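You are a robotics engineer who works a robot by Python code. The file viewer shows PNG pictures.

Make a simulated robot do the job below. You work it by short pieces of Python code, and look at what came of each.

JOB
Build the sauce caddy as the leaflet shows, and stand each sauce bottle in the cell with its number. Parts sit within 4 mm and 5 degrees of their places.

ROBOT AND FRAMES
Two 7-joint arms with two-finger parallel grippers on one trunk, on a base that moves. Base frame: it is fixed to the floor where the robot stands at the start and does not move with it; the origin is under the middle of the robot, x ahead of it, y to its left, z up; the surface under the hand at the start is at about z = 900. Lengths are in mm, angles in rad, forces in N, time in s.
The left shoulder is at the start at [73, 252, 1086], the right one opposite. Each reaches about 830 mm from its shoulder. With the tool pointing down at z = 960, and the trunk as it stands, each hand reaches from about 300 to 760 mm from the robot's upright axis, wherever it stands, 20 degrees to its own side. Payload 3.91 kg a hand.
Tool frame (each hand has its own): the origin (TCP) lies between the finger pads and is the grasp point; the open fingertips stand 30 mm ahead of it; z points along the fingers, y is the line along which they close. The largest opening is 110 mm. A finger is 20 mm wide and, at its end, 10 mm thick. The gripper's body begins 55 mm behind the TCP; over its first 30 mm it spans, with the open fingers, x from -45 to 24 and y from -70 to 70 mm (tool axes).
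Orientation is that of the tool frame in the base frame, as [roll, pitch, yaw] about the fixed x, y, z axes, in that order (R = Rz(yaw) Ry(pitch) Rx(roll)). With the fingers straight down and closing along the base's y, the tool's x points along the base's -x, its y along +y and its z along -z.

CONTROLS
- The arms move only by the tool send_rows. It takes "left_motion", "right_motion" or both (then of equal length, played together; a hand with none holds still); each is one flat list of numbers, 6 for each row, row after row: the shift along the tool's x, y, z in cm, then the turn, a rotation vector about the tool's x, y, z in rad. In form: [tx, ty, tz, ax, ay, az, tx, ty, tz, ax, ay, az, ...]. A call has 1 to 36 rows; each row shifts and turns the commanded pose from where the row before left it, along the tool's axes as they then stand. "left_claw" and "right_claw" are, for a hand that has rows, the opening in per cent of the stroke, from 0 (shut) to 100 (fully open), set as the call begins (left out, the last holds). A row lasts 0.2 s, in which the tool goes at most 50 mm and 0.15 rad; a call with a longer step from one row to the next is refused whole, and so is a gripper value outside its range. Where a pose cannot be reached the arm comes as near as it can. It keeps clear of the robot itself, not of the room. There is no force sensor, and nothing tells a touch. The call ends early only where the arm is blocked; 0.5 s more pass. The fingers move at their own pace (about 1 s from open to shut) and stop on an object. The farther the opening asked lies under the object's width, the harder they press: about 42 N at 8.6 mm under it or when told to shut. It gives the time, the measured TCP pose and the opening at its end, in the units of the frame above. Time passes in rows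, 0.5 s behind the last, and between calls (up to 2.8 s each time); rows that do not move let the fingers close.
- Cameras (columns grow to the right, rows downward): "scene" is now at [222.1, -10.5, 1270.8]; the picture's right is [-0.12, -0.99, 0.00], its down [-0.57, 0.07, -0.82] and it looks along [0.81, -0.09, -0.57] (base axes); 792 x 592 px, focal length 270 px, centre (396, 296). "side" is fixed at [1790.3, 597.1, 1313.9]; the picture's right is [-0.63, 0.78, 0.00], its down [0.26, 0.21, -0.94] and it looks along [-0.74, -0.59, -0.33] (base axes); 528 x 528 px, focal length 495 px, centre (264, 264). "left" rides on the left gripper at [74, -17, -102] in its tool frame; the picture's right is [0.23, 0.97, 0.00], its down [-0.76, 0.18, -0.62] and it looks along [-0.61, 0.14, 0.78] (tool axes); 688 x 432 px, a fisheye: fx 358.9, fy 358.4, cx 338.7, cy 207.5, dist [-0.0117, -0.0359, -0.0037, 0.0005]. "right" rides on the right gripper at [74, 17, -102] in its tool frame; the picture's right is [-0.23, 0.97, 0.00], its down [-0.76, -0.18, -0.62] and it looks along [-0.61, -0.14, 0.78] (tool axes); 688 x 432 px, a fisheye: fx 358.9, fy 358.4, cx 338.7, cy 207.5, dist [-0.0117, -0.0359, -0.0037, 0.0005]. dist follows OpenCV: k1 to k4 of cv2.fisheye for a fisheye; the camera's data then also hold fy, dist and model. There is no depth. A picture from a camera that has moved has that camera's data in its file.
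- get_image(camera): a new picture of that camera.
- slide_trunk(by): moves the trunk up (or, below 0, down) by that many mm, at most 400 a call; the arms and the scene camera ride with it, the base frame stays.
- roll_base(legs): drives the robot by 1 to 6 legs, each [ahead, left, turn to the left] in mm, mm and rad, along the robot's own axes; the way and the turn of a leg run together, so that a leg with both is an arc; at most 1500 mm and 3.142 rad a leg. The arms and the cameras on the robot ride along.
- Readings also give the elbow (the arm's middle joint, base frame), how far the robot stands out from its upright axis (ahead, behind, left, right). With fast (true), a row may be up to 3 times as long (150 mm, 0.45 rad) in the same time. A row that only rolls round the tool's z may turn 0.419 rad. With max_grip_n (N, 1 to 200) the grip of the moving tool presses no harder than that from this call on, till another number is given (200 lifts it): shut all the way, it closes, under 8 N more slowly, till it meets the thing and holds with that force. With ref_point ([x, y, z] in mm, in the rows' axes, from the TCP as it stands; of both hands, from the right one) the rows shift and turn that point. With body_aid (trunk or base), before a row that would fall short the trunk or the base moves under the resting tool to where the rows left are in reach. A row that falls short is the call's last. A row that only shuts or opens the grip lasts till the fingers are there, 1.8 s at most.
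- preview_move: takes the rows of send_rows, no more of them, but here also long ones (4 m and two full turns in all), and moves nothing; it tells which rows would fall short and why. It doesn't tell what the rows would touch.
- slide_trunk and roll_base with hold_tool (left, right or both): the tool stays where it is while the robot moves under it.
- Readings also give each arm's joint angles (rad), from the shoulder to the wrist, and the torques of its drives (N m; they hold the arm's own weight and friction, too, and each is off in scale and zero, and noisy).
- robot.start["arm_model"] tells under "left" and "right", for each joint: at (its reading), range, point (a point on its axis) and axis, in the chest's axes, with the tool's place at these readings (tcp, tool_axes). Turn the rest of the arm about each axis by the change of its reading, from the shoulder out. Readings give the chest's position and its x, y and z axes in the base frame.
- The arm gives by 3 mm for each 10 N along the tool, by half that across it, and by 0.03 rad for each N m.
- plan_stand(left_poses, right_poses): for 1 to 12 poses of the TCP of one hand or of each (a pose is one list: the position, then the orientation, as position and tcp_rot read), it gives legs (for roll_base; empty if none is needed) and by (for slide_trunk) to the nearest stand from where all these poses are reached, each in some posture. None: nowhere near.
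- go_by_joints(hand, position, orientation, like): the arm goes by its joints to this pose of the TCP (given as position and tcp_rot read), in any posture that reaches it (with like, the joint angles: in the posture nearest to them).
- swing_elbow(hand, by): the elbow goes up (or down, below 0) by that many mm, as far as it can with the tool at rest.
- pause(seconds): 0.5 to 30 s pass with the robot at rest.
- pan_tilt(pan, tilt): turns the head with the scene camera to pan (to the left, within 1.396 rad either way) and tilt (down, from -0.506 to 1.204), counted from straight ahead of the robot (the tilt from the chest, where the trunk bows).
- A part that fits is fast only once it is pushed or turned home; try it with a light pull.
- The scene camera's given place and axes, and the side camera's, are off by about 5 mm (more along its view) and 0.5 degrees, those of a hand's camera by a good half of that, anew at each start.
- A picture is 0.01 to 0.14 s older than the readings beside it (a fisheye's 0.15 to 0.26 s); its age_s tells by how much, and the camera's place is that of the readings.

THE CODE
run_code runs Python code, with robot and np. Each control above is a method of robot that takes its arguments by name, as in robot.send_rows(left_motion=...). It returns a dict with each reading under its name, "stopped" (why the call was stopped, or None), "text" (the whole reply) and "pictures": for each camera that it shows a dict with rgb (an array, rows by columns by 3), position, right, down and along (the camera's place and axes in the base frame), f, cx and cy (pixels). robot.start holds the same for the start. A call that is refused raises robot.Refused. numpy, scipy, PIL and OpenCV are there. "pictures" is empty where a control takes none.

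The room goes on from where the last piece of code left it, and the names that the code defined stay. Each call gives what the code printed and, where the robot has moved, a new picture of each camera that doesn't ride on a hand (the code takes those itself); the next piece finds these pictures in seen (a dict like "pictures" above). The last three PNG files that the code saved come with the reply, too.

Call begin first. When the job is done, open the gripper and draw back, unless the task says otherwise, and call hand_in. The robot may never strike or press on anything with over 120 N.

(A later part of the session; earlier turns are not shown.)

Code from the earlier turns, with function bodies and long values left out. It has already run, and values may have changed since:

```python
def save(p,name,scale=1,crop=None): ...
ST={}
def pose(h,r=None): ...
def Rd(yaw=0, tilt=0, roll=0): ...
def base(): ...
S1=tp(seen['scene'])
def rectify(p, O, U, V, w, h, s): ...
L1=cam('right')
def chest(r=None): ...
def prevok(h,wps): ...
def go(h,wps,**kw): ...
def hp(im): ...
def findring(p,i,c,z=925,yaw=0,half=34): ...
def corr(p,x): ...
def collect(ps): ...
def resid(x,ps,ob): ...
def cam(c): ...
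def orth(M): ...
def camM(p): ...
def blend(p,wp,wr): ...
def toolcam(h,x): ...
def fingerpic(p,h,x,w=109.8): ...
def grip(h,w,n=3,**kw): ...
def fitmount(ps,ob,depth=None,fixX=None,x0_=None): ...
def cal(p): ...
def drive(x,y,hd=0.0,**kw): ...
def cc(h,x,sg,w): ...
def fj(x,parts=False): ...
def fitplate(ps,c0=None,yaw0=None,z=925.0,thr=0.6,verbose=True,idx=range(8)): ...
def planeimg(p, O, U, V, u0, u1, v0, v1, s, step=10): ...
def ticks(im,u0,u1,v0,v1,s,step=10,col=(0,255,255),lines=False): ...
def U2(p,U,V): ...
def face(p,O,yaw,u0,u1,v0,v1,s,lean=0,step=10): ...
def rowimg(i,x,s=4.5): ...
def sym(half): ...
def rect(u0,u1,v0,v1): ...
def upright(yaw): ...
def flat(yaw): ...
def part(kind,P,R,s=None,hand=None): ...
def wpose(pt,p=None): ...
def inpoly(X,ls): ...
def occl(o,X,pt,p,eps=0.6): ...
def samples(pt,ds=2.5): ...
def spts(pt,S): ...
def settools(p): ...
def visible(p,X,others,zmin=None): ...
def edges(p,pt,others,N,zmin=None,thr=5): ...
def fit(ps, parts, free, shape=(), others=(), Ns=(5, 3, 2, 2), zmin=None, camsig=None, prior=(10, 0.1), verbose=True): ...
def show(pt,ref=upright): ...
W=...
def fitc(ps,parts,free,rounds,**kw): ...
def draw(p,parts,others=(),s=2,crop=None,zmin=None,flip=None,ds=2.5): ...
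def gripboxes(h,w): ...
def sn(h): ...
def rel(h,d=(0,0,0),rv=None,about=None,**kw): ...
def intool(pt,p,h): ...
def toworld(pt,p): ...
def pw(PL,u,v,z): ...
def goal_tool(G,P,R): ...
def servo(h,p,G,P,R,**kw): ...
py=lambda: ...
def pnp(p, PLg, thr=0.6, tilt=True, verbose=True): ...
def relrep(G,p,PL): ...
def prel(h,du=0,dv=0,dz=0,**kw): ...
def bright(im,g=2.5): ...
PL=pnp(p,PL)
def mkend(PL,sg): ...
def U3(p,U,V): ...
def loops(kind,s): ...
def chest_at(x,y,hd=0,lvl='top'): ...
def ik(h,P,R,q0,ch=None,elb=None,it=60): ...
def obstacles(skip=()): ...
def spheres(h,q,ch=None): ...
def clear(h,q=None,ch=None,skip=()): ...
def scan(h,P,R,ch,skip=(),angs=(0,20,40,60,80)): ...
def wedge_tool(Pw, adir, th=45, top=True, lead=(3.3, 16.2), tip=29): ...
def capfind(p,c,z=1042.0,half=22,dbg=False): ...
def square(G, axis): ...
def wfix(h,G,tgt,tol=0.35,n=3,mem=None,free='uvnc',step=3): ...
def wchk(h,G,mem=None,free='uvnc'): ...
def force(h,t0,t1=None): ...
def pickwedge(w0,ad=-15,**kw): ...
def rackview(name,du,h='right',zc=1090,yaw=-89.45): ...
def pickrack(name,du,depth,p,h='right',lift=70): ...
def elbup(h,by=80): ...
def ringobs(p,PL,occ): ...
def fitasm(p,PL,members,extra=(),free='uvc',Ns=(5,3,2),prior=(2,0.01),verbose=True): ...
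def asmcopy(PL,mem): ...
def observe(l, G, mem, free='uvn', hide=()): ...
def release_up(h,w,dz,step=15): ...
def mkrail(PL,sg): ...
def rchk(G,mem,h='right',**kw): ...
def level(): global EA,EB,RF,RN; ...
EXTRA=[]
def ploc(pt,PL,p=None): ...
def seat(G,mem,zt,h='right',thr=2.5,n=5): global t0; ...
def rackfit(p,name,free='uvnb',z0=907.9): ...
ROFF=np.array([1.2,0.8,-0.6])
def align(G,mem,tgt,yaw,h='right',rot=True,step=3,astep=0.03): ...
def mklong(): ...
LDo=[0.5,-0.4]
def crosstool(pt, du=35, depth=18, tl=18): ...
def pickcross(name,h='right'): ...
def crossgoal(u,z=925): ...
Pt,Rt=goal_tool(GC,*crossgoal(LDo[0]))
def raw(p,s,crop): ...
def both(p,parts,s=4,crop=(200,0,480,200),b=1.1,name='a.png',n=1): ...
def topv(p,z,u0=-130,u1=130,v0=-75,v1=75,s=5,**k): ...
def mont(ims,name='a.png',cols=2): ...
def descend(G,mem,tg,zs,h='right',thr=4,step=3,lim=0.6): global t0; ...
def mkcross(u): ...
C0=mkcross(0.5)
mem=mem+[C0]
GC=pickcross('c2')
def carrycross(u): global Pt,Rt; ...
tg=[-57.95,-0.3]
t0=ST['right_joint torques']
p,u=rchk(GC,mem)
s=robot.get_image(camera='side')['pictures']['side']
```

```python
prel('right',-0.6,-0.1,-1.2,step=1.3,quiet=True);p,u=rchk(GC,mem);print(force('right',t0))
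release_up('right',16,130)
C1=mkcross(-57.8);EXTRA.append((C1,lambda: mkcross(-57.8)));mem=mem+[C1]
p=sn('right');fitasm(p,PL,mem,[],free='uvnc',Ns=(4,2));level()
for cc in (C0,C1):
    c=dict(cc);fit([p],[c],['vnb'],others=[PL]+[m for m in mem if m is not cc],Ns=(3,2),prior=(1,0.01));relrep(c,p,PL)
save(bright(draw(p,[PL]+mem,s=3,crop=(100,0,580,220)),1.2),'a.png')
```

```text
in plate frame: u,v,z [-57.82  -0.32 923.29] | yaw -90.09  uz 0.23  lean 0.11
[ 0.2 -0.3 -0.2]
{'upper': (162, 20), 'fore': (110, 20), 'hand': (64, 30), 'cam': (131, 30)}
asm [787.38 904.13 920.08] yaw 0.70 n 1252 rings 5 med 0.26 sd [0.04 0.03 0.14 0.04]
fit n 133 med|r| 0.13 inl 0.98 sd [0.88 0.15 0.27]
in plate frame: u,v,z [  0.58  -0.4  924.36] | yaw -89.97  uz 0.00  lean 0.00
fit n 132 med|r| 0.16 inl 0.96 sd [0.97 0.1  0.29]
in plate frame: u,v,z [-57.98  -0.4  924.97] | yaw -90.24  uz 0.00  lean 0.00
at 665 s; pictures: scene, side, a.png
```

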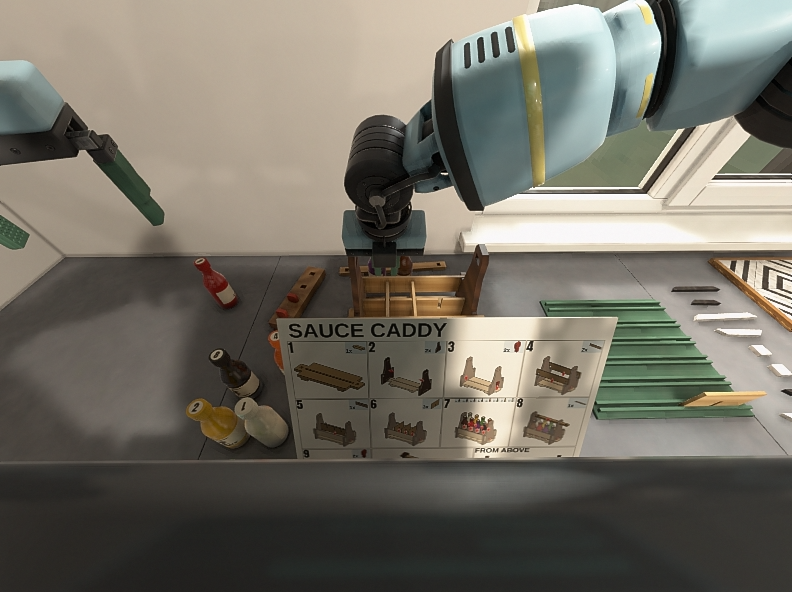

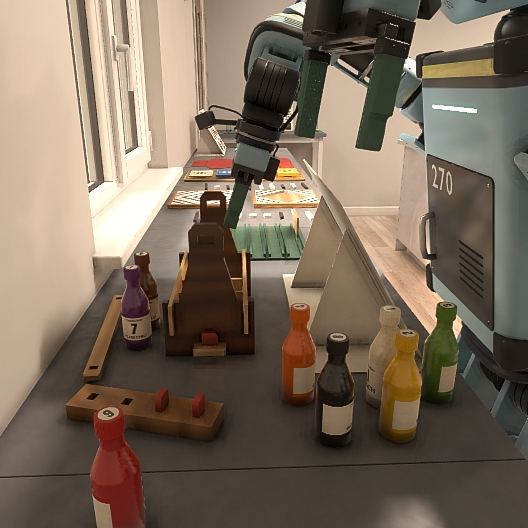

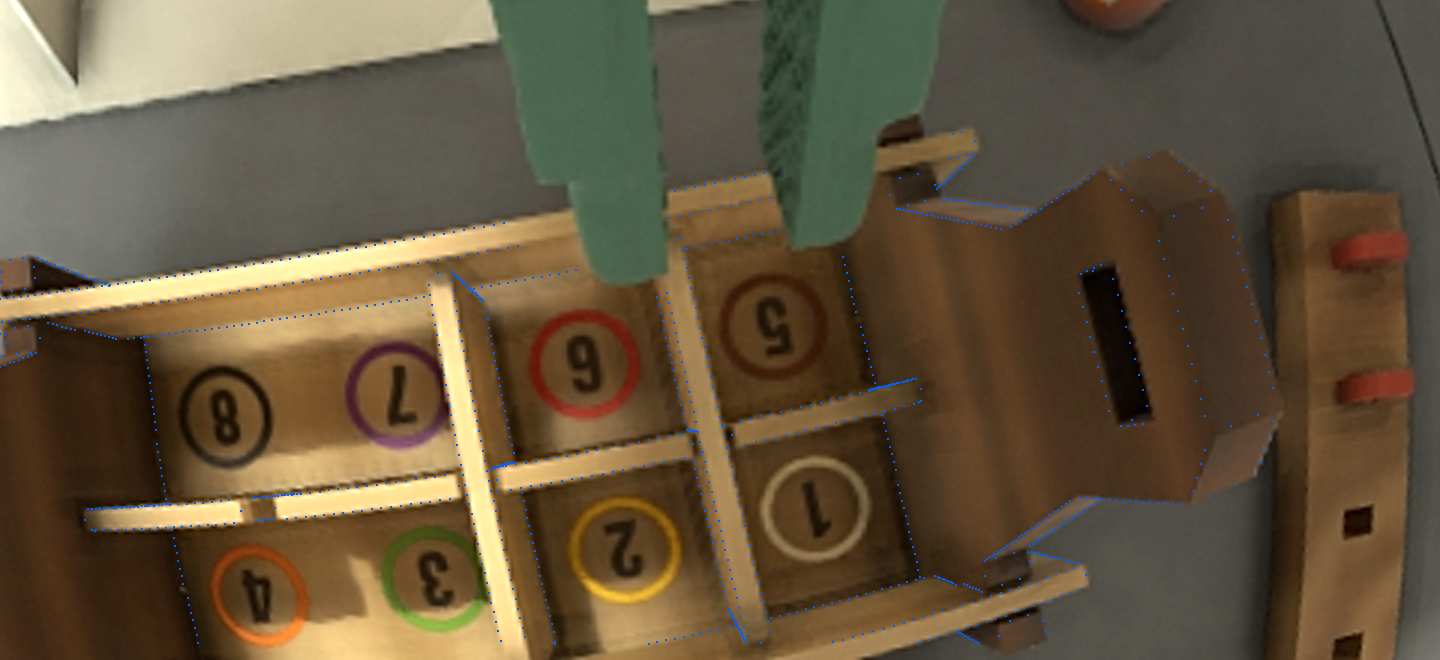

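```python
go('right',[(Pt+[0,0,225],Rt),([755,640,1220],Rd(-130,-18)),([660,420,1180],Rd(-89,-14))],step=30);print(clear('right'))
ROFF[2]=0;print(ROFF,W['c3']['P'])
GC=pickcross('c3')
```

```text
right P [ 659.3  421.1 1180.9] rot(xyz vs down) [  0.4  14.  -88.6] w 15.7 q [2.302, 1.47, -1.874, 1.583, -1.258, 1.808, -1.417] elb [ 362.  370. 1281.]
{'upper': (229, 20), 'fore': (287, 20), 'hand': (257, 20), 'cam': (233, 20)}
[ 2.22 -0.54  0.  ] [580.63 351.44 908.5 ]
right P [ 584.6  305.4 1052.9] rot(xyz vs down) [ -0.3  17.7 -89.8] w 30.7 q [2.096, 1.695, -1.941, 1.391, -1.318, 1.653, -1.861] elb [ 304.  364. 1239.]
asm [582.15 349.71 909.18] yaw 0.57 n 92 rings 0 med 0.19 sd [0.47 0.95 0.11 0.2 ]
asm [583.75 349.72 907.78] yaw 0.48 n 95 rings 0 med 0.24 sd [0.17 0.76 0.11 0.2 ]
asm [583.18 349.17 905.5 ] yaw 0.61 n 95 rings 0 med 0.3 sd [0.17 0.75 0.11 0.2 ]
G [19.82  1.79 82.76] [[-0.95  0.3  -0.01]
 [ 0.   -0.01 -1.  ]
 [-0.3  -0.95  0.01]]
width 4.5
right P [ 581.2  305.8 1058.1] rot(xyz vs down) [ -0.4  17.5 -89.7] w 4.5 q [2.021, 1.698, -1.854, 1.403, -1.314, 1.665, -1.852] elb [ 296.  367. 1240.]
fit n 67 med|r| 0.12 inl 0.99 sd [0.17 0.07 0.26]
g [19.74  0.23 82.73] [[-0.95  0.3   0.  ]
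 [-0.   -0.   -1.  ]
 [-0.3  -0.95  0.  ]]
at 681 s; pictures: scene, side, a.png
```

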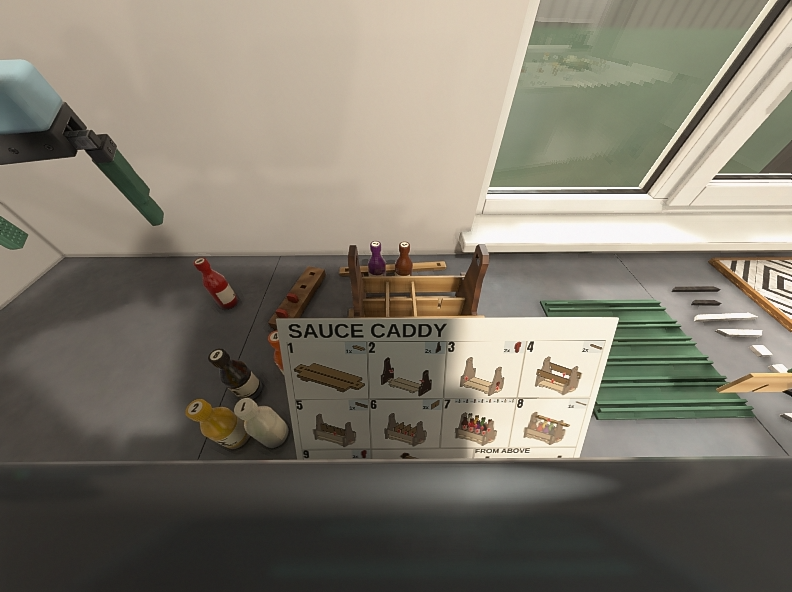

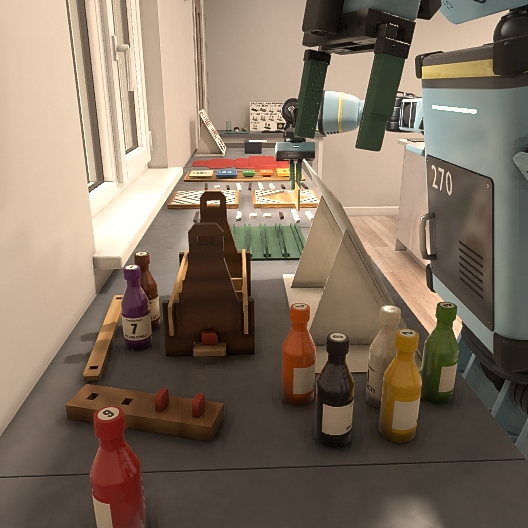

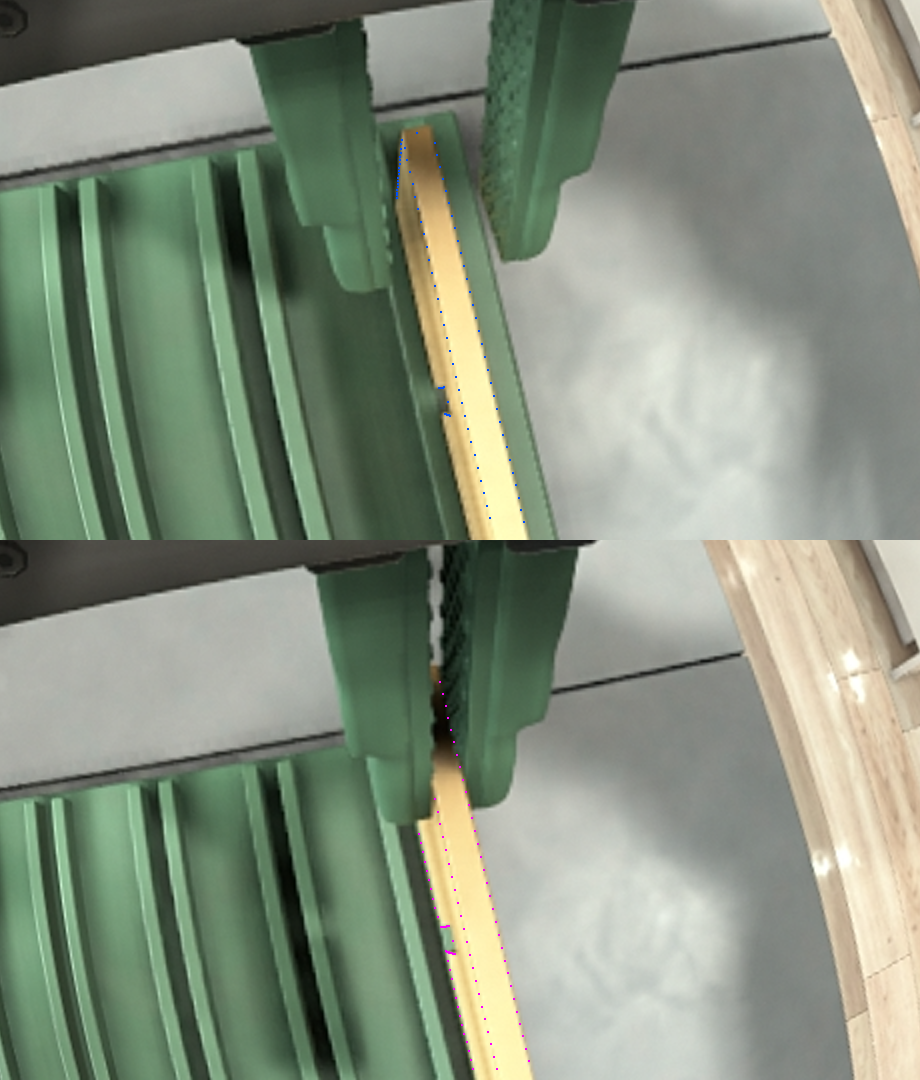

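```python
GC['P']=GC['P']+GC['R'][:,1]*2.0
p=carrycross(58.9)
```

```text
[743.66 844.91 995.81]
PREVIEW: right hand would fall short: row 18 (row 18: joint 2 at its end (1 is at the shoulder); short by 14.0 mm and 0.052 rad; another posture of the arm reaches the last pose; with body_aid the robot looks for a place from which the rows are in reach)
Traceback (most recent call last):
  File "code114", line 2, in <module>
    p=carrycross(58.9)
  File "code109", line 4, in carrycross
    go('right',[(P0+[20,0,150],R0_),([755,640,1230],Rd(-130,-18)),(Pt+[0,0,232],Rt)],step=28,quiet=True);print(clear('right'))
    ~~^^^^^^^^^^^^^^^^^^^^^^^^^^^^^^^^^^^^^^^^^^^^^^^^^^^^^^^^^^^^^^^^^^^^^^^^^^^^^^^^^^^^^^^^^^^^^^^^^^
  File "code15", line 10, in go
    if not prevok(h,wps): raise RuntimeError('not in reach')
                          ^^^^^^^^^^^^^^^^^^^^^^^^^^^^^^^^^^
RuntimeError: not in reach
at 681 s; pictures: scene, side
```

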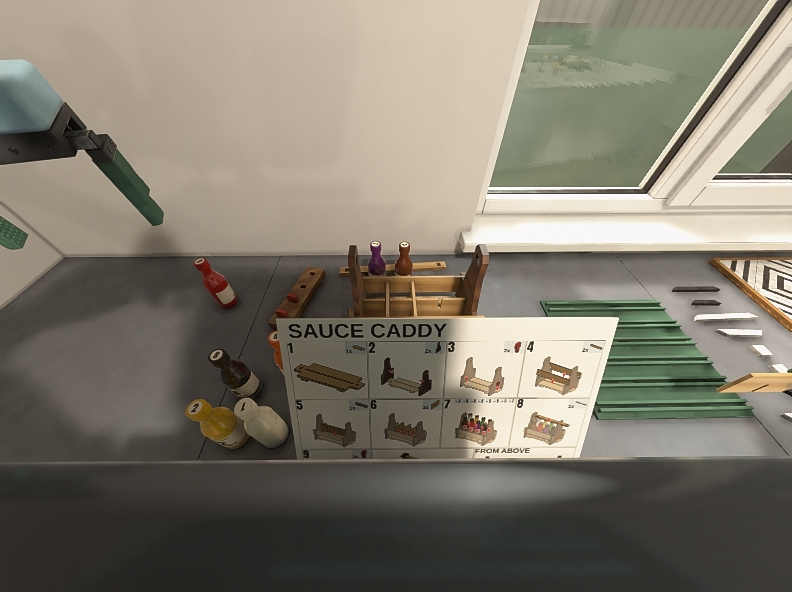

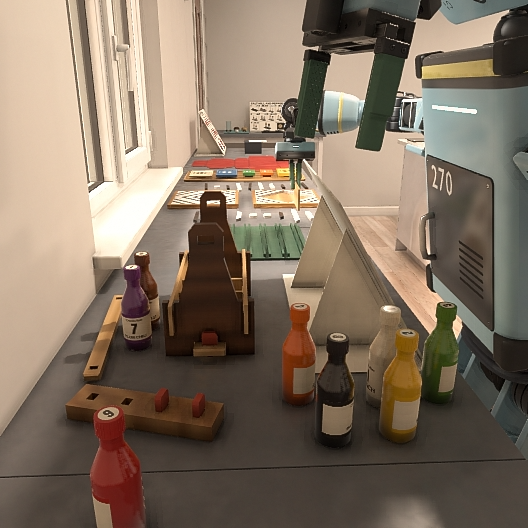

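```python
go('right',[([640,400,1215],Rd(-89.4,-18))],step=25);
go('right',[([755,640,1230],Rd(-130,-18))],step=25);print(clear('right'))
print(prevok('right',[(Pt+[0,0,232],Rt)]))
```

```text
right P [ 639.6  399.6 1214.2] rot(xyz vs down) [  0.   17.9 -89.6] w 4.5 q [2.128, 1.497, -1.559, 1.503, -1.229, 1.958, -1.438] elb [ 361.  372. 1272.]
right P [ 756.   641.2 1231.1] rot(xyz vs down) [  -0.1   17.9 -129.6] w 4.5 q [2.101, 1.072, -1.585, 1.772, -1.279, 1.534, -0.141] elb [ 482.  423. 1323.]
{'upper': (197, 20), 'fore': (197, 20), 'hand': (139, 20), 'cam': (202, 'wall')}
True
at 686 s; pictures: scene, side
```

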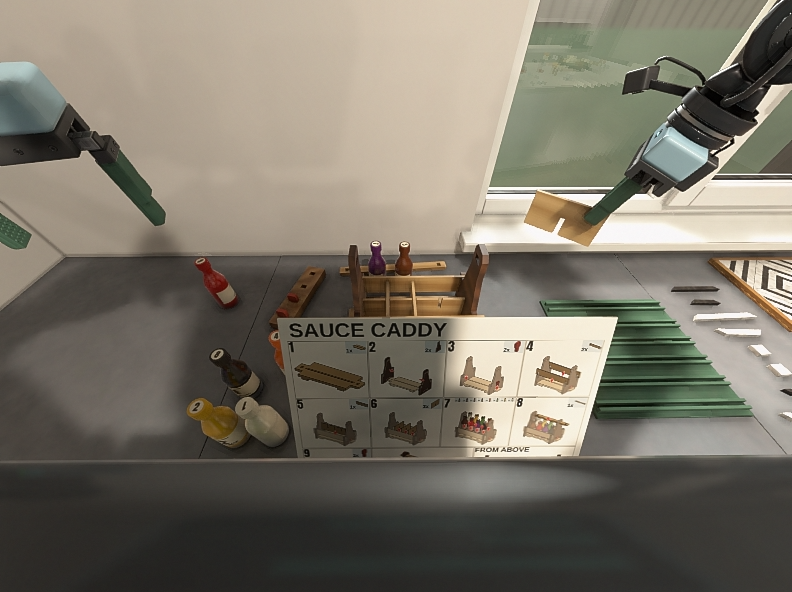

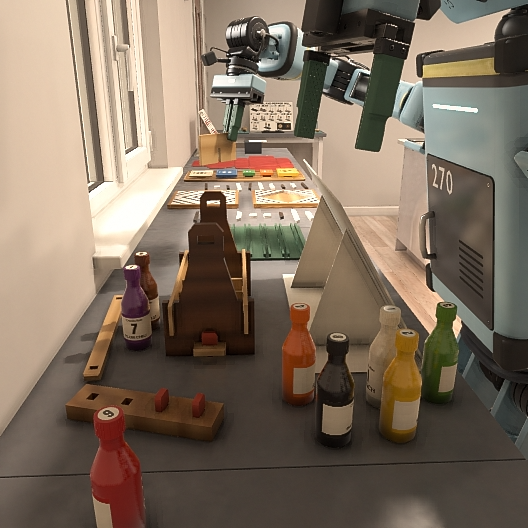

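```python
u_=58.9
go('right',[(Pt+[0,0,232],Rt)],step=25);print(clear('right'))
elbup('right',90)
go('right',[(Pt+[0,0,130],Rt)],step=20);print(clear('right'))
p=sn('right');fitasm(p,PL,mem,[GC],free='uvnc',Ns=(6,3,2));x=relrep(GC,p,PL);level()
prel('right',u_-x[0],LDo[1]-x[1],1010-x[2],step=10,quiet=True)
align(GC,mem,[u_,LDo[1],1001],-90,rot=False)
p,x=rchk(GC,mem)
g=dict(GC);fit([p],[g],['unb'],others=[PL]+mem,Ns=(3,2),prior=(1,0.004));print(GC['P'],g['P'],g['R'].round(3));print(clear('right'))
both(p,[PL,GC]+mem,3,(220,0,460,230),n=2)
scan('right',Pt,Rt,chest(),angs=(30,50))
```

```text
right P [ 743.4  844.7 1228.8] rot(xyz vs down) [  -0.1   17.8 -179.5] w 4.5 q [2.236, 0.534, -1.693, 1.85, -1.422, 1.497, 1.293] elb [ 575.  555. 1388.]
{'upper': (158, 20), 'fore': (181, 20), 'hand': (138, 20), 'cam': (210, 'wall')}
elb [ 525.  591. 1482.] {'upper': (211, 20), 'fore': (199, 20), 'hand': (137, 20), 'cam': (209, 'wall')}
right P [ 742.8  846.1 1128.6] rot(xyz vs down) [  -0.1   17.8 -179.3] w 4.5 q [2.384, 0.38, -2.238, 1.937, -1.391, 0.972, 1.374] elb [ 560.  597. 1444.]
{'upper': (186, 20), 'fore': (109, 20), 'hand': (63, 30), 'cam': (116, 30)}
asm [789.1  904.48 919.89] yaw 0.65 n 1478 rings 2 med 0.36 sd [0.05 0.04 0.12 0.04]
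in plate frame: u,v,z [  58.73   -2.3  1056.15] | yaw -89.96  uz -0.10  lean 0.10
in plate frame: u,v,z [  58.22   -0.57 1011.47] | yaw -89.93  uz -0.19  lean -0.40
in plate frame: u,v,z [  58.3     0.34 1001.32] | yaw -89.90  uz -0.21  lean -0.41
fit n 87 med|r| 0.28 inl 0.9 sd [0.2  0.07 0.26]
[20.43  0.23 80.85] [19.65  0.24 80.6 ] [[-0.95  0.3  -0.  ]
 [ 0.   -0.   -1.  ]
 [-0.3  -0.95 -0.  ]]
{'upper': (161, 20), 'fore': (68, 20), 'hand': (24, 30), 'cam': (64, 30)}
 dist 420
   30 err 0.0 [ 1.98  0.4  -2.19  1.91 -1.82  0.99  1.57] [ 608.  591. 1334.] {'upper': (111, 20), 'fore': (28, 20), 'hand': (11, 30), 'cam': (11, 30)}
   50 err 0.0 [ 2.19  0.22 -2.47  1.91 -1.68  0.7   1.64] [ 601.  646. 1397.] {'upper': (147, 20), 'fore': (35, 20), 'hand': (11, 30), 'cam': (11, 30)}
at 695 s; pictures: scene, side, a.png
```

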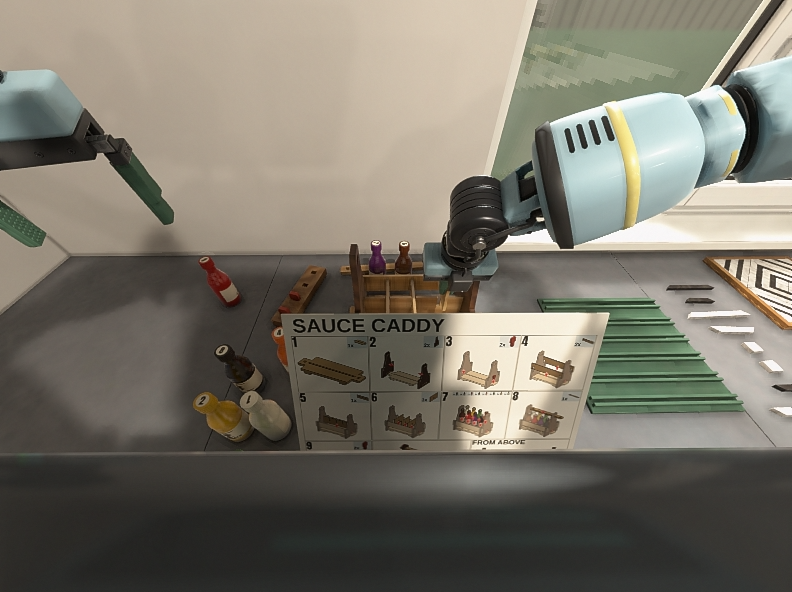

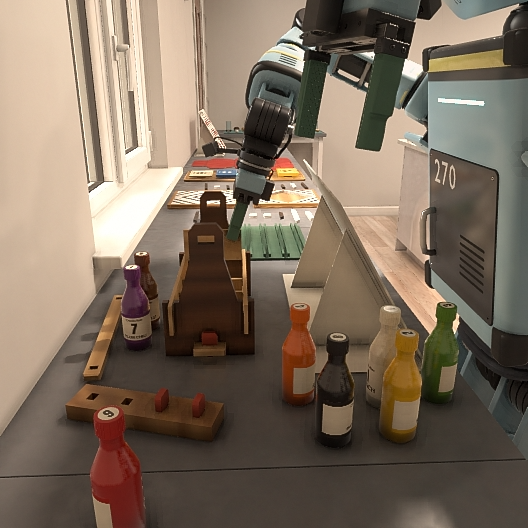

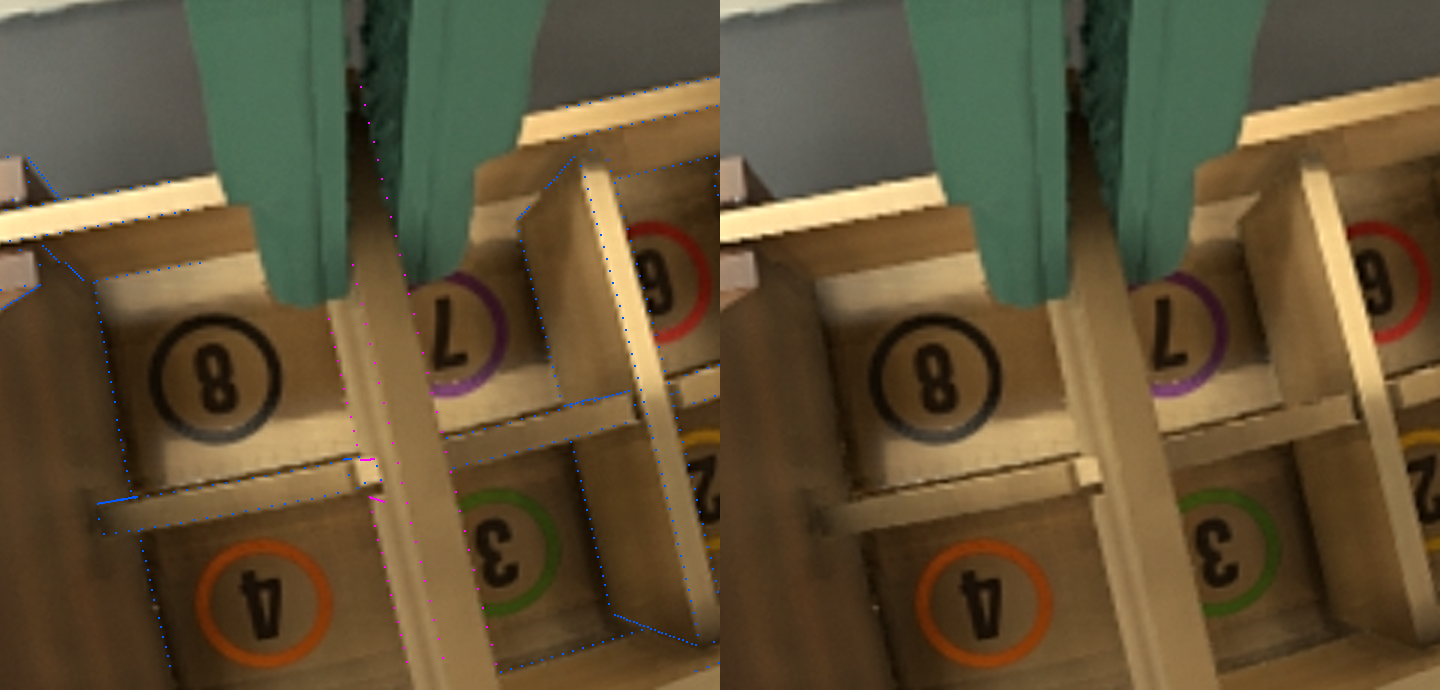

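```python
GC['P']=g['P'].copy()
tg=[58.9,-0.3]
p,u=descend(GC,mem,tg,[991,987,983,970,959,955,951,947]);print(clear('right'))
s=robot.get_image(camera='side')['pictures']['side']
mont([bright(draw(p,[PL,GC]+mem,s=3,crop=(130,0,556,150)),1.2),raw(s,4,(150,130,330,300))],'a.png',1)
```

```text
in plate frame: u,v,z [  58.33   -0.45 1001.17] | yaw -89.90  uz -0.22  lean -0.42
in plate frame: u,v,z [ 59.21  -0.74 990.45] | yaw -89.91  uz -0.19  lean -0.36
   F [ 0.8  0.1 -0.9]
in plate frame: u,v,z [ 60.16  -0.66 987.37] | yaw -89.92  uz -0.15  lean -0.33
   F [ 1.   0.2 -1.5]
in plate frame: u,v,z [ 58.64  -0.41 983.01] | yaw -89.91  uz -0.19  lean -0.32
   F [ 0.9  0.2 -1.5]
in plate frame: u,v,z [ 58.99  -0.12 968.8 ] | yaw -90.00  uz -0.07  lean -0.06
   F [ 1.2  0.1 -2. ]
in plate frame: u,v,z [ 59.81  -0.04 959.2 ] | yaw -90.00  uz -0.07  lean -0.09
   F [ 1.5  0.3 -1.9]
in plate frame: u,v,z [ 57.86  -0.17 954.68] | yaw -90.05  uz -0.02  lean 0.04
   F [ 1.7  0.3 -2.1]
in plate frame: u,v,z [ 58.82  -1.12 950.54] | yaw -90.02  uz -0.03  lean -0.05
   F [ 1.9  0.2 -2.9]
in plate frame: u,v,z [ 57.8    0.17 947.71] | yaw -90.01  uz -0.04  lean -0.11
   F [ 1.7  0.1 -2.2]
{'upper': (123, 20), 'fore': (41, 20), 'hand': (13, 30), 'cam': (24, 30)}
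at 708 s; pictures: scene, side, a.png
```

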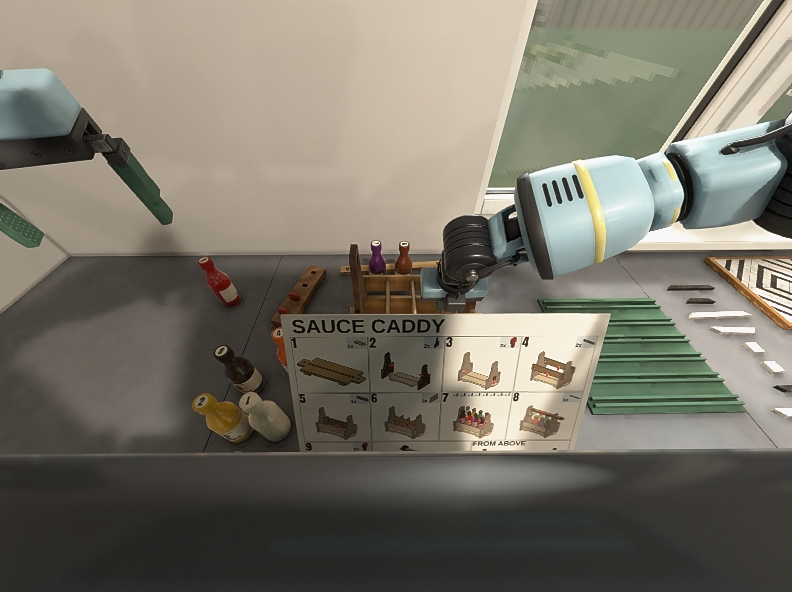

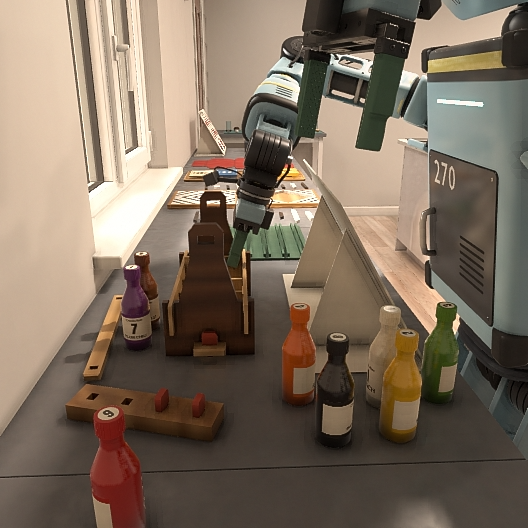

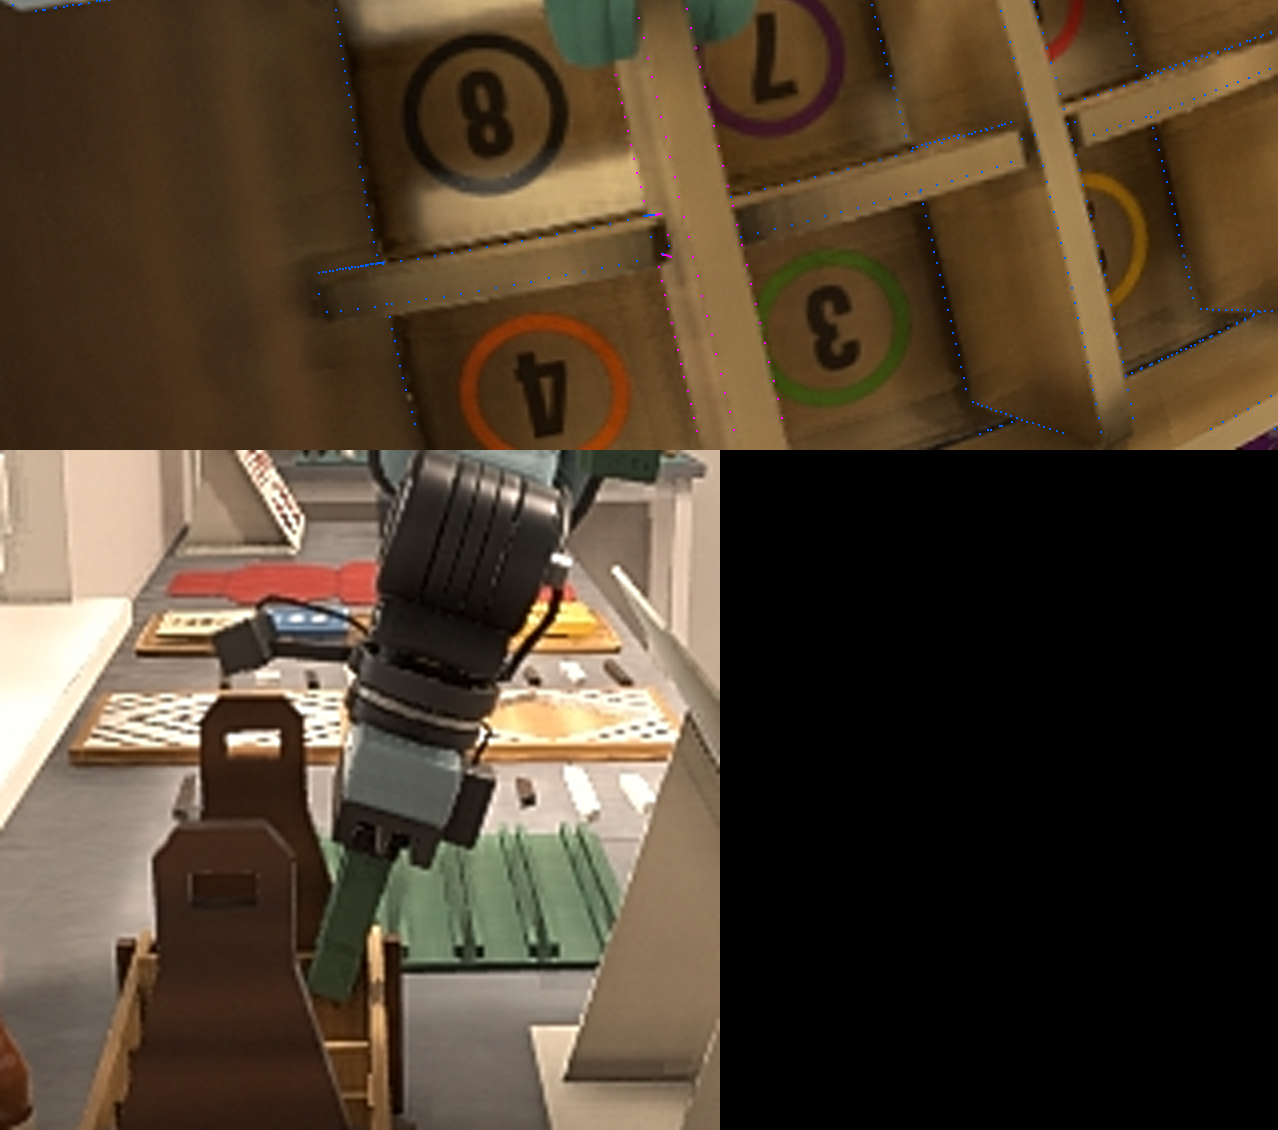

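```python
p,u=descend(GC,mem,tg,[936,929,925.5]);print(clear('right'))
if u[2]<927.5:
    release_up('right',16,130)
    C2=mkcross(58.7);EXTRA.append((C2,lambda: mkcross(58.7)));mem=mem+[C2]
    p=sn('right');fitasm(p,PL,mem,[],free='uvnc',Ns=(4,2));level()
    for cc in (C0,C1,C2):
        c=dict(cc);fit([p],[c],['vnb'],others=[PL]+[m for m in mem if m is not cc],Ns=(3,2),prior=(1,0.01));relrep(c,p,PL)
    save(bright(draw(p,[PL]+mem,s=3,crop=(100,0,580,220)),1.2),'a.png')
```

```text
in plate frame: u,v,z [ 57.82   0.18 947.79] | yaw -89.99  uz -0.04  lean -0.13
in plate frame: u,v,z [ 59.    -0.07 936.22] | yaw -89.82  uz -0.04  lean -0.22
   F [ 1.   1.8 -0.4]
in plate frame: u,v,z [ 58.94  -0.14 928.61] | yaw -89.88  uz 0.02  lean -0.27
   F [ 0.3  0.2 -0.1]
in plate frame: u,v,z [ 59.43   0.08 925.85] | yaw -89.74  uz -0.15  lean -0.49
   F [ 0.6  1.3 -0.5]
{'upper': (113, 20), 'fore': (30, 20), 'hand': (10, 30), 'cam': (12, 30)}
{'upper': (164, 20), 'fore': (109, 20), 'hand': (61, 30), 'cam': (114, 30)}
asm [788.12 905.63 919.86] yaw 0.65 n 1606 rings 3 med 0.44 sd [0.05 0.04 0.11 0.04]
fit n 135 med|r| 0.22 inl 0.82 sd [0.91 0.27 0.32]
in plate frame: u,v,z [  0.63  -0.4  924.78] | yaw -90.08  uz 0.00  lean 0.00
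fit n 134 med|r| 0.21 inl 0.8 sd [0.8  0.42 0.41]
in plate frame: u,v,z [-57.56  -0.4  923.75] | yaw -90.19  uz 0.00  lean 0.00
fit n 127 med|r| 0.15 inl 0.93 sd [0.97 0.1  0.27]
in plate frame: u,v,z [ 59.24  -0.4  924.75] | yaw -89.82  uz 0.00  lean 0.00
at 717 s; pictures: scene, side, a.png
```

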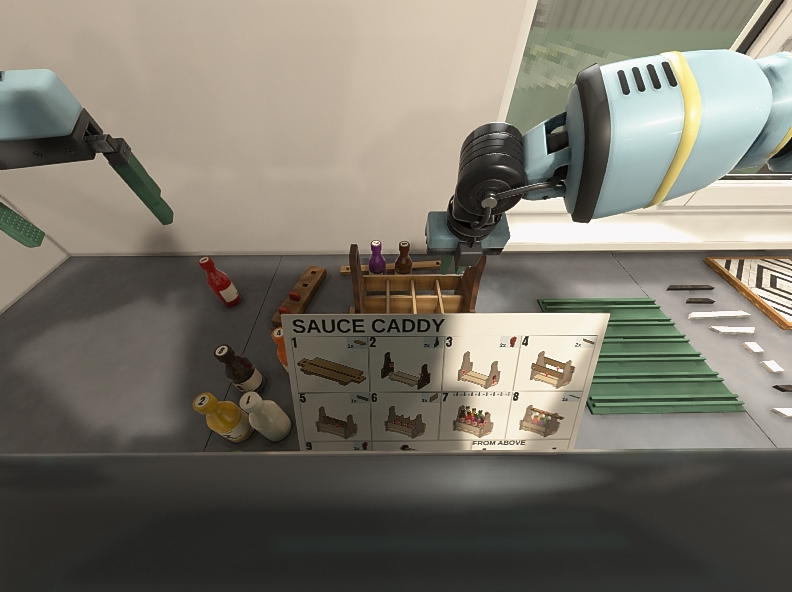

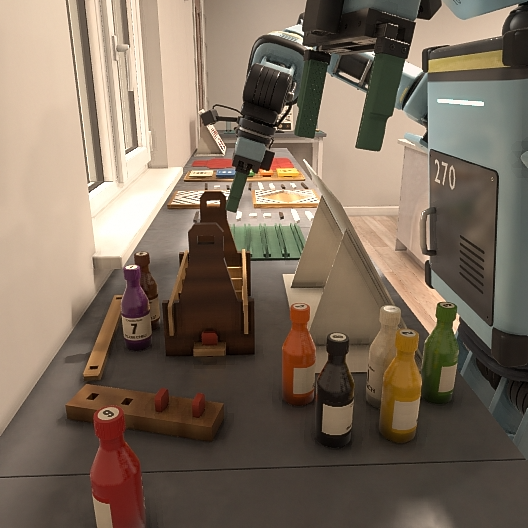

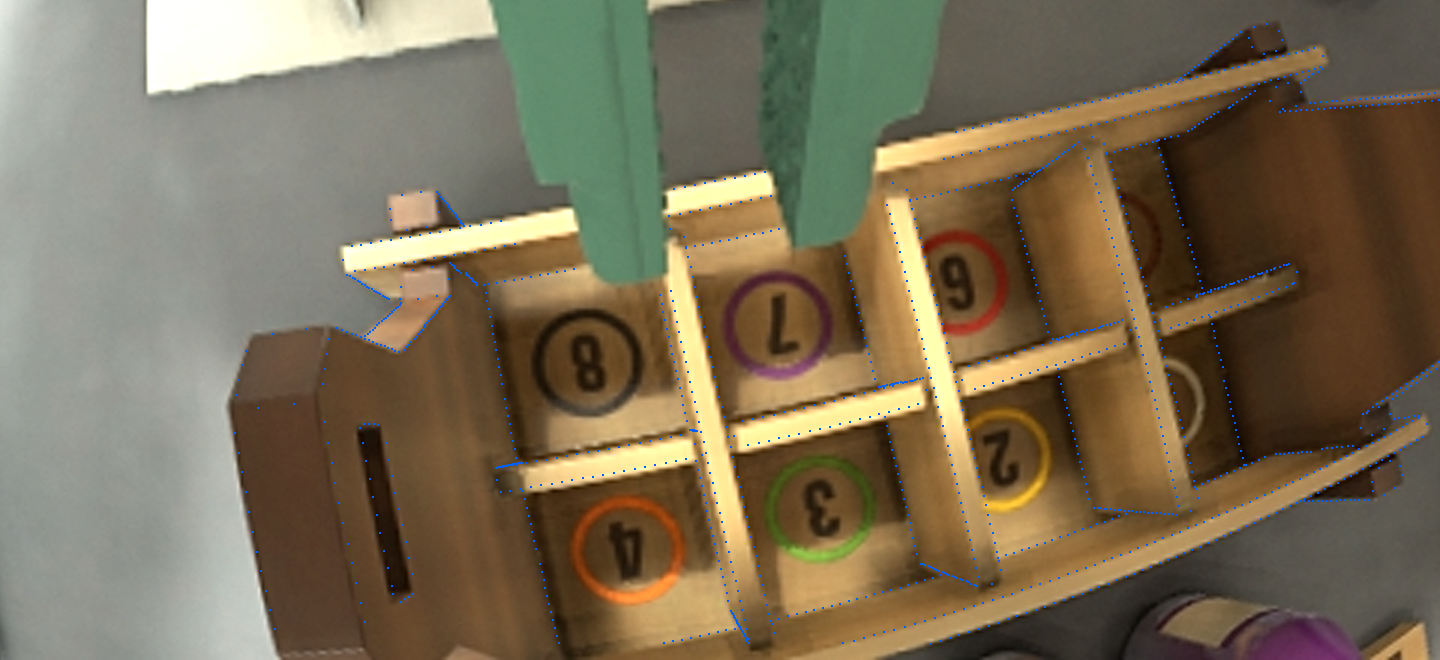

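```python
import os
a=np.array([.472,0,.882])
ims=[rectify(q,np.array([447,1098,900.])+a*303,[0,-1,0],-a,425,303,3.2) for q in (L1,S1)]
mont(ims,'a.png',1);print(len(os.listdir('pics')))
```

```text
920
at 717 s; pictures: a.png
```

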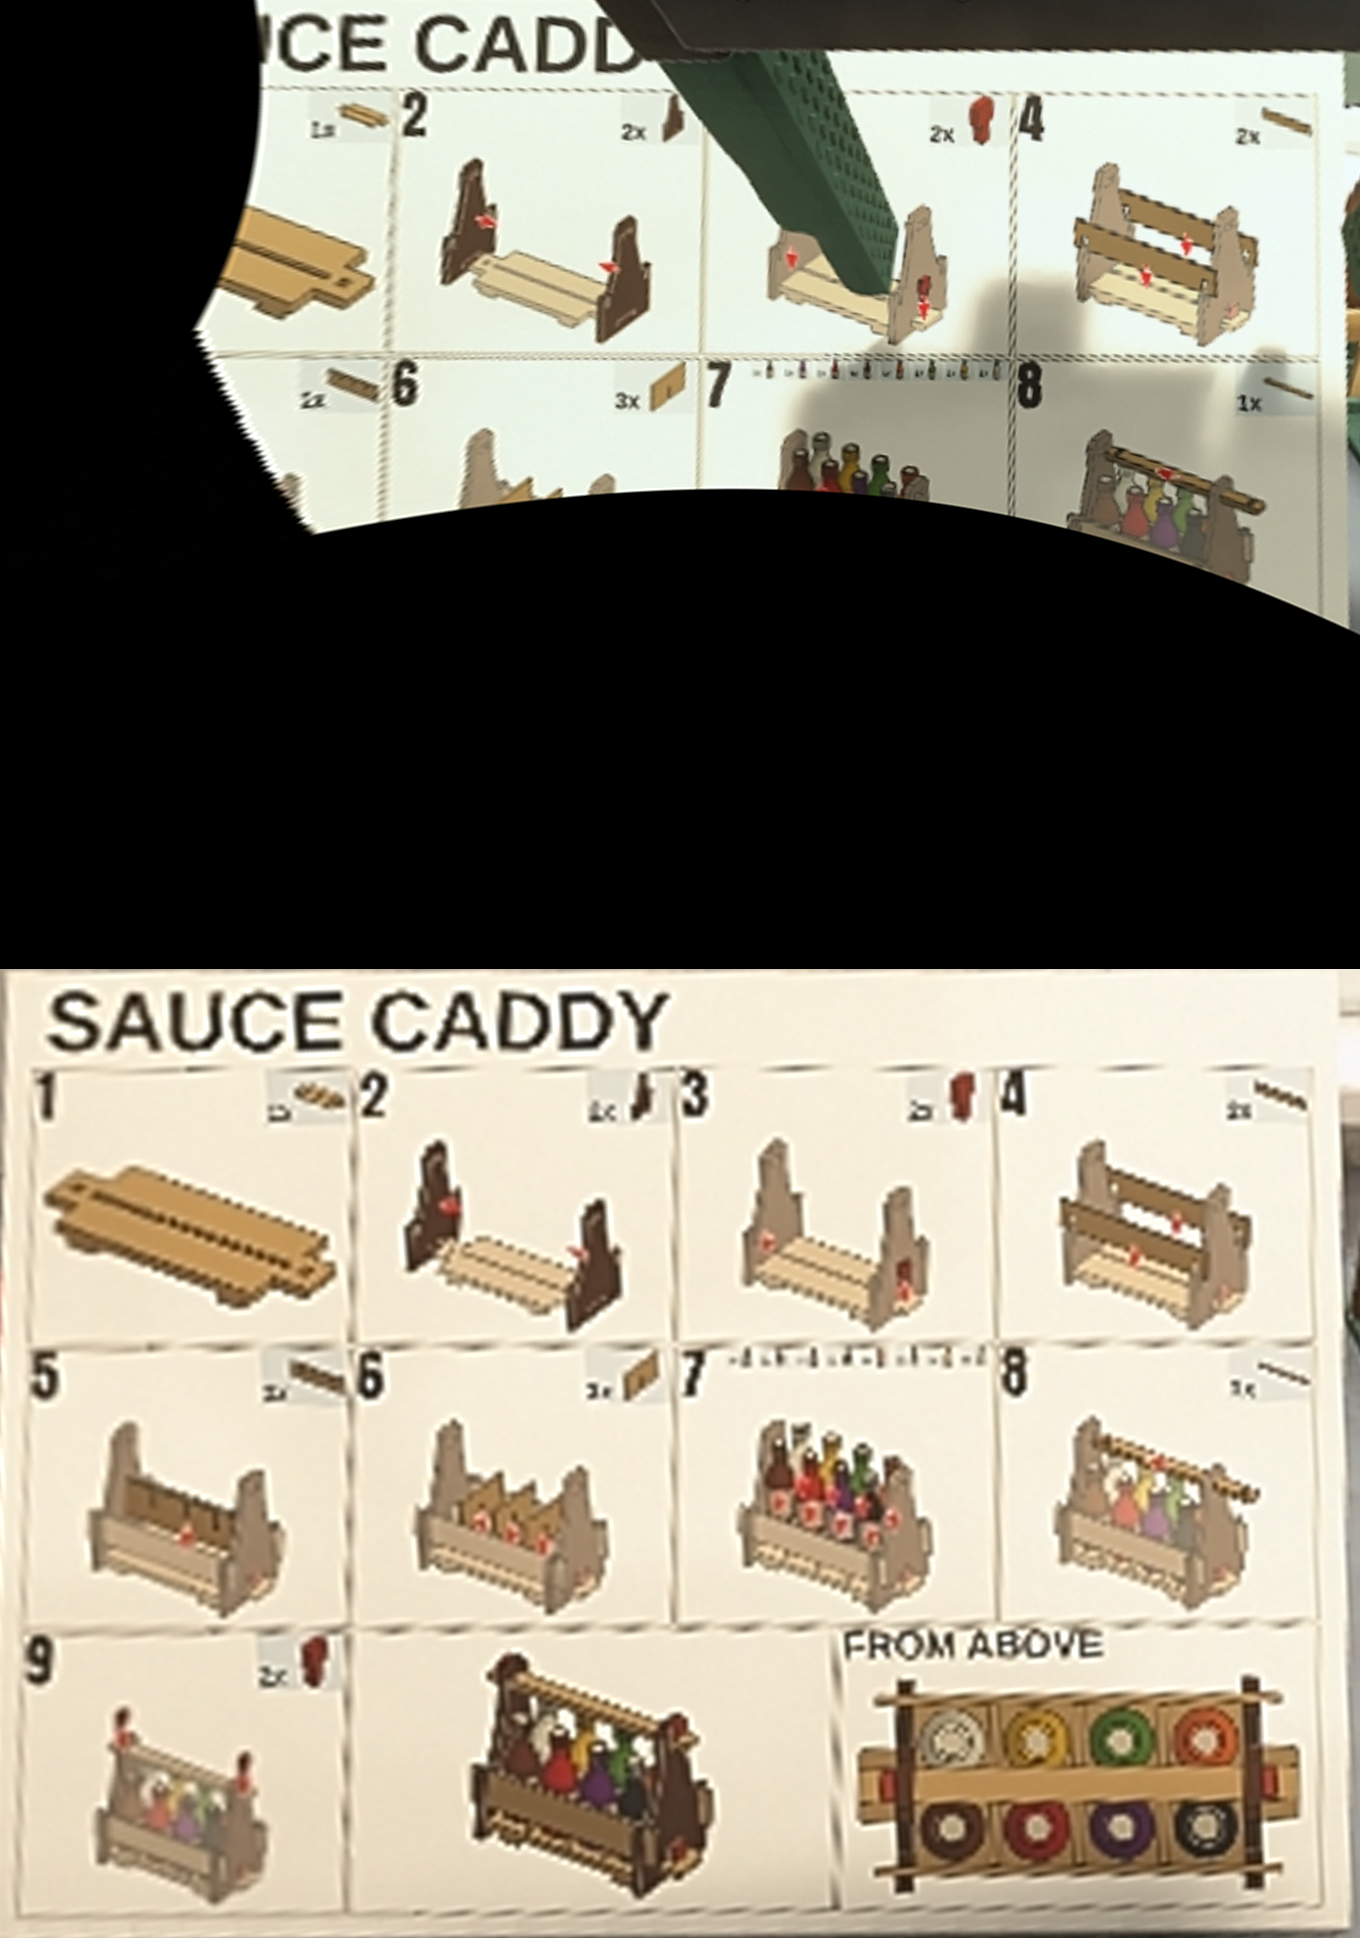

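```python
go('right',[(Pt+[0,0,235],Rt),([755,640,1240],Rd(-130,-18)),([680,520,1280],Rd(-60,0))],step=30)
print([np.round(j['range'],2).tolist() for j in robot.start['arm_model']['left']['joints']] if 'joints' in robot.start['arm_model']['left'] else robot.start['arm_model']['left'])
CELL={1:(-87.6,29.2),2:(-29.2,29.2),3:(29.2,29.2),4:(87.6,29.2),5:(-87.6,-29.2),6:(-29.2,-29.2),7:(29.2,-29.2),8:(87.6,-29.2)}
ch=chest_at(298,830)
for k in (4,8,5,1):
    for z in (1075,1235):
        print('cell',k,z);scan('left',pw(PL,*CELL[k],z),Rd(90),ch,skip=tuple(range(1,9)),angs=(20,45))
```

```text
right P [ 677.9  517.7 1279.7] rot(xyz vs down) [  0.2  -0.4 -60. ] w 15.7 q [2.438, 1.199, -1.84, 1.707, -1.258, 1.939, -1.564] elb [ 416.  400. 1348.]
{'at': [2.53265, 0.51243, -1.10706, 1.92545, -0.92852, 2.00992, -1.4872], 'range': [[-1.15192, 2.96706], [-0.40143, 2.56563], [-2.56563, 2.56563], [0.03491, 2.51327], [-2.86234, 2.86234], [-2.00713, 2.00713], [-3.00197, 3.00197]], 'point': [[20.0, 182.0, 0.0], [20.0, 252.0, 0.0], [69.8, 301.0, 71.4], [182.4, 391.8, 256.4], [167.5, 308.9, 315.2], [108.6, 120.6, 384.0], [136.7, 120.5, 336.7]], 'axis': [[0.0, -1.0, 0.0], [-0.8202, 0.0, 0.572], [-0.4985, -0.4903, -0.7149], [0.8591, -0.3898, -0.3317], [0.2819, 0.9012, -0.3291], [0.8567, -0.0821, 0.5092], [-0.5108, 0.0019, 0.8597]], 'slides': [False, False, False, False, False, False, False], 'tcp': [205.7, 120.2, 220.6], 'tool_axes': [[-0.8597, -0.0014, -0.5108], [-0.0002, 1.0, -0.0023], [0.5108, -0.0019, -0.8597]]}
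cell 4 1075
 dist 576
   20 err 0.0 [ 1.89  0.03 -1.87  1.11 -1.27  1.4  -0.55] [ 635. 1063. 1310.] {'upper': (75, 20), 'fore': (86, 30), 'hand': (10, 30), 'cam': (63, 30)}
   45 err 0.0 [ 2.09 -0.07 -2.25  1.11 -0.87  1.19 -0.67] [ 619. 1034. 1361.] {'upper': (116, 20), 'fore': (86, 30), 'hand': (10, 30), 'cam': (63, 30)}
cell 4 1235
 dist 601
   20 err 0.0 [ 2.11 -0.02 -1.76  0.92 -1.13  1.67 -0.65] [ 613. 1045. 1382.] {'upper': (131, 20), 'fore': (149, 'wall'), 'hand': (127, 'wall'), 'cam': (163, 'wall')}
   45 err 0.0 [ 2.28 -0.09 -2.14  0.92 -0.75  1.51 -0.76] [ 591. 1027. 1422.] {'upper': (162, 20), 'fore': (149, 'wall'), 'hand': (127, 'wall'), 'cam': (163, 'wall')}
cell 8 1075
 dist 525
   20 err 0.0 [ 1.94  0.12 -1.87  1.42 -1.3   1.35 -0.34] [ 633. 1093. 1324.] {'upper': (87, 20), 'fore': (86, 30), 'hand': (10, 30), 'cam': (55, 30)}
   45 err 0.0 [ 2.18 -0.01 -2.22  1.42 -0.92  1.09 -0.48] [ 610. 1056. 1392.] {'upper': (139, 20), 'fore': (86, 30), 'hand': (10, 30), 'cam': (55, 30)}
cell 8 1235
 dist 552
   20 err 0.0 [ 2.16  0.1  -1.72  1.27 -1.11  1.61 -0.43] [ 608. 1085. 1399.] {'upper': (144, 20), 'fore': (205, 20), 'hand': (155, 30), 'cam': (203, 30)}
   45 err 0.0 [ 2.39  0.02 -2.1   1.27 -0.75  1.4  -0.59] [ 573. 1061. 1456.] {'upper': (184, 20), 'fore': (207, 'wall'), 'hand': (155, 30), 'cam': (203, 30)}
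cell 5 1075
 dist 461
   20 err 0.0 [ 2.03  0.58 -1.98  1.73 -1.33  1.31 -0.5 ] [ 588. 1240. 1338.] {'upper': (139, 20), 'fore': (86, 30), 'hand': (-2, 30), 'cam': (103, 30)}
   45 err 0.0 [ 2.32  0.39 -2.42  1.73 -1.    0.99 -0.65] [ 577. 1189. 1420.] {'upper': (170, 20), 'fore': (86, 30), 'hand': (-2, 30), 'cam': (103, 30)}
cell 5 1235
 dist 491
   20 err 0.0 [ 2.29  0.54 -1.9   1.59 -1.08  1.56 -0.61] [ 561. 1230. 1413.] {'upper': (179, 20), 'fore': (209, 'wall'), 'hand': (152, 30), 'cam': (223, 'wall')}
   45 err 0.0 [ 2.58  0.39 -2.35  1.59 -0.76  1.31 -0.8 ] [ 526. 1188. 1484.] {'upper': (210, 20), 'fore': (209, 'wall'), 'hand': (152, 30), 'cam': (223, 'wall')}
cell 1 1075
 dist 518
   20 err 0.0 [ 1.97  0.48 -1.96  1.46 -1.3   1.34 -0.67] [ 606. 1211. 1326.] {'upper': (116, 20), 'fore': (86, 30), 'hand': (-3, 30), 'cam': (108, 30)}
   45 err 0.0 [ 2.22  0.32 -2.39  1.46 -0.93  1.07 -0.81] [ 597. 1168. 1395.] {'upper': (150, 20), 'fore': (86, 30), 'hand': (-3, 30), 'cam': (108, 30)}
cell 1 1235
 dist 545
   20 err 0.0 [ 2.21  0.43 -1.89  1.31 -1.11  1.61 -0.77] [ 585. 1196. 1401.] {'upper': (160, 20), 'fore': (151, 'wall'), 'hand': (129, 'wall'), 'cam': (165, 'wall')}
   45 err 0.0 [ 2.45  0.3  -2.33  1.31 -0.75  1.39 -0.93] [ 559. 1160. 1460.] {'upper': (191, 20), 'fore': (151, 'wall'), 'hand': (129, 'wall'), 'cam': (165, 'wall')}
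at 722 s; pictures: scene, side
```

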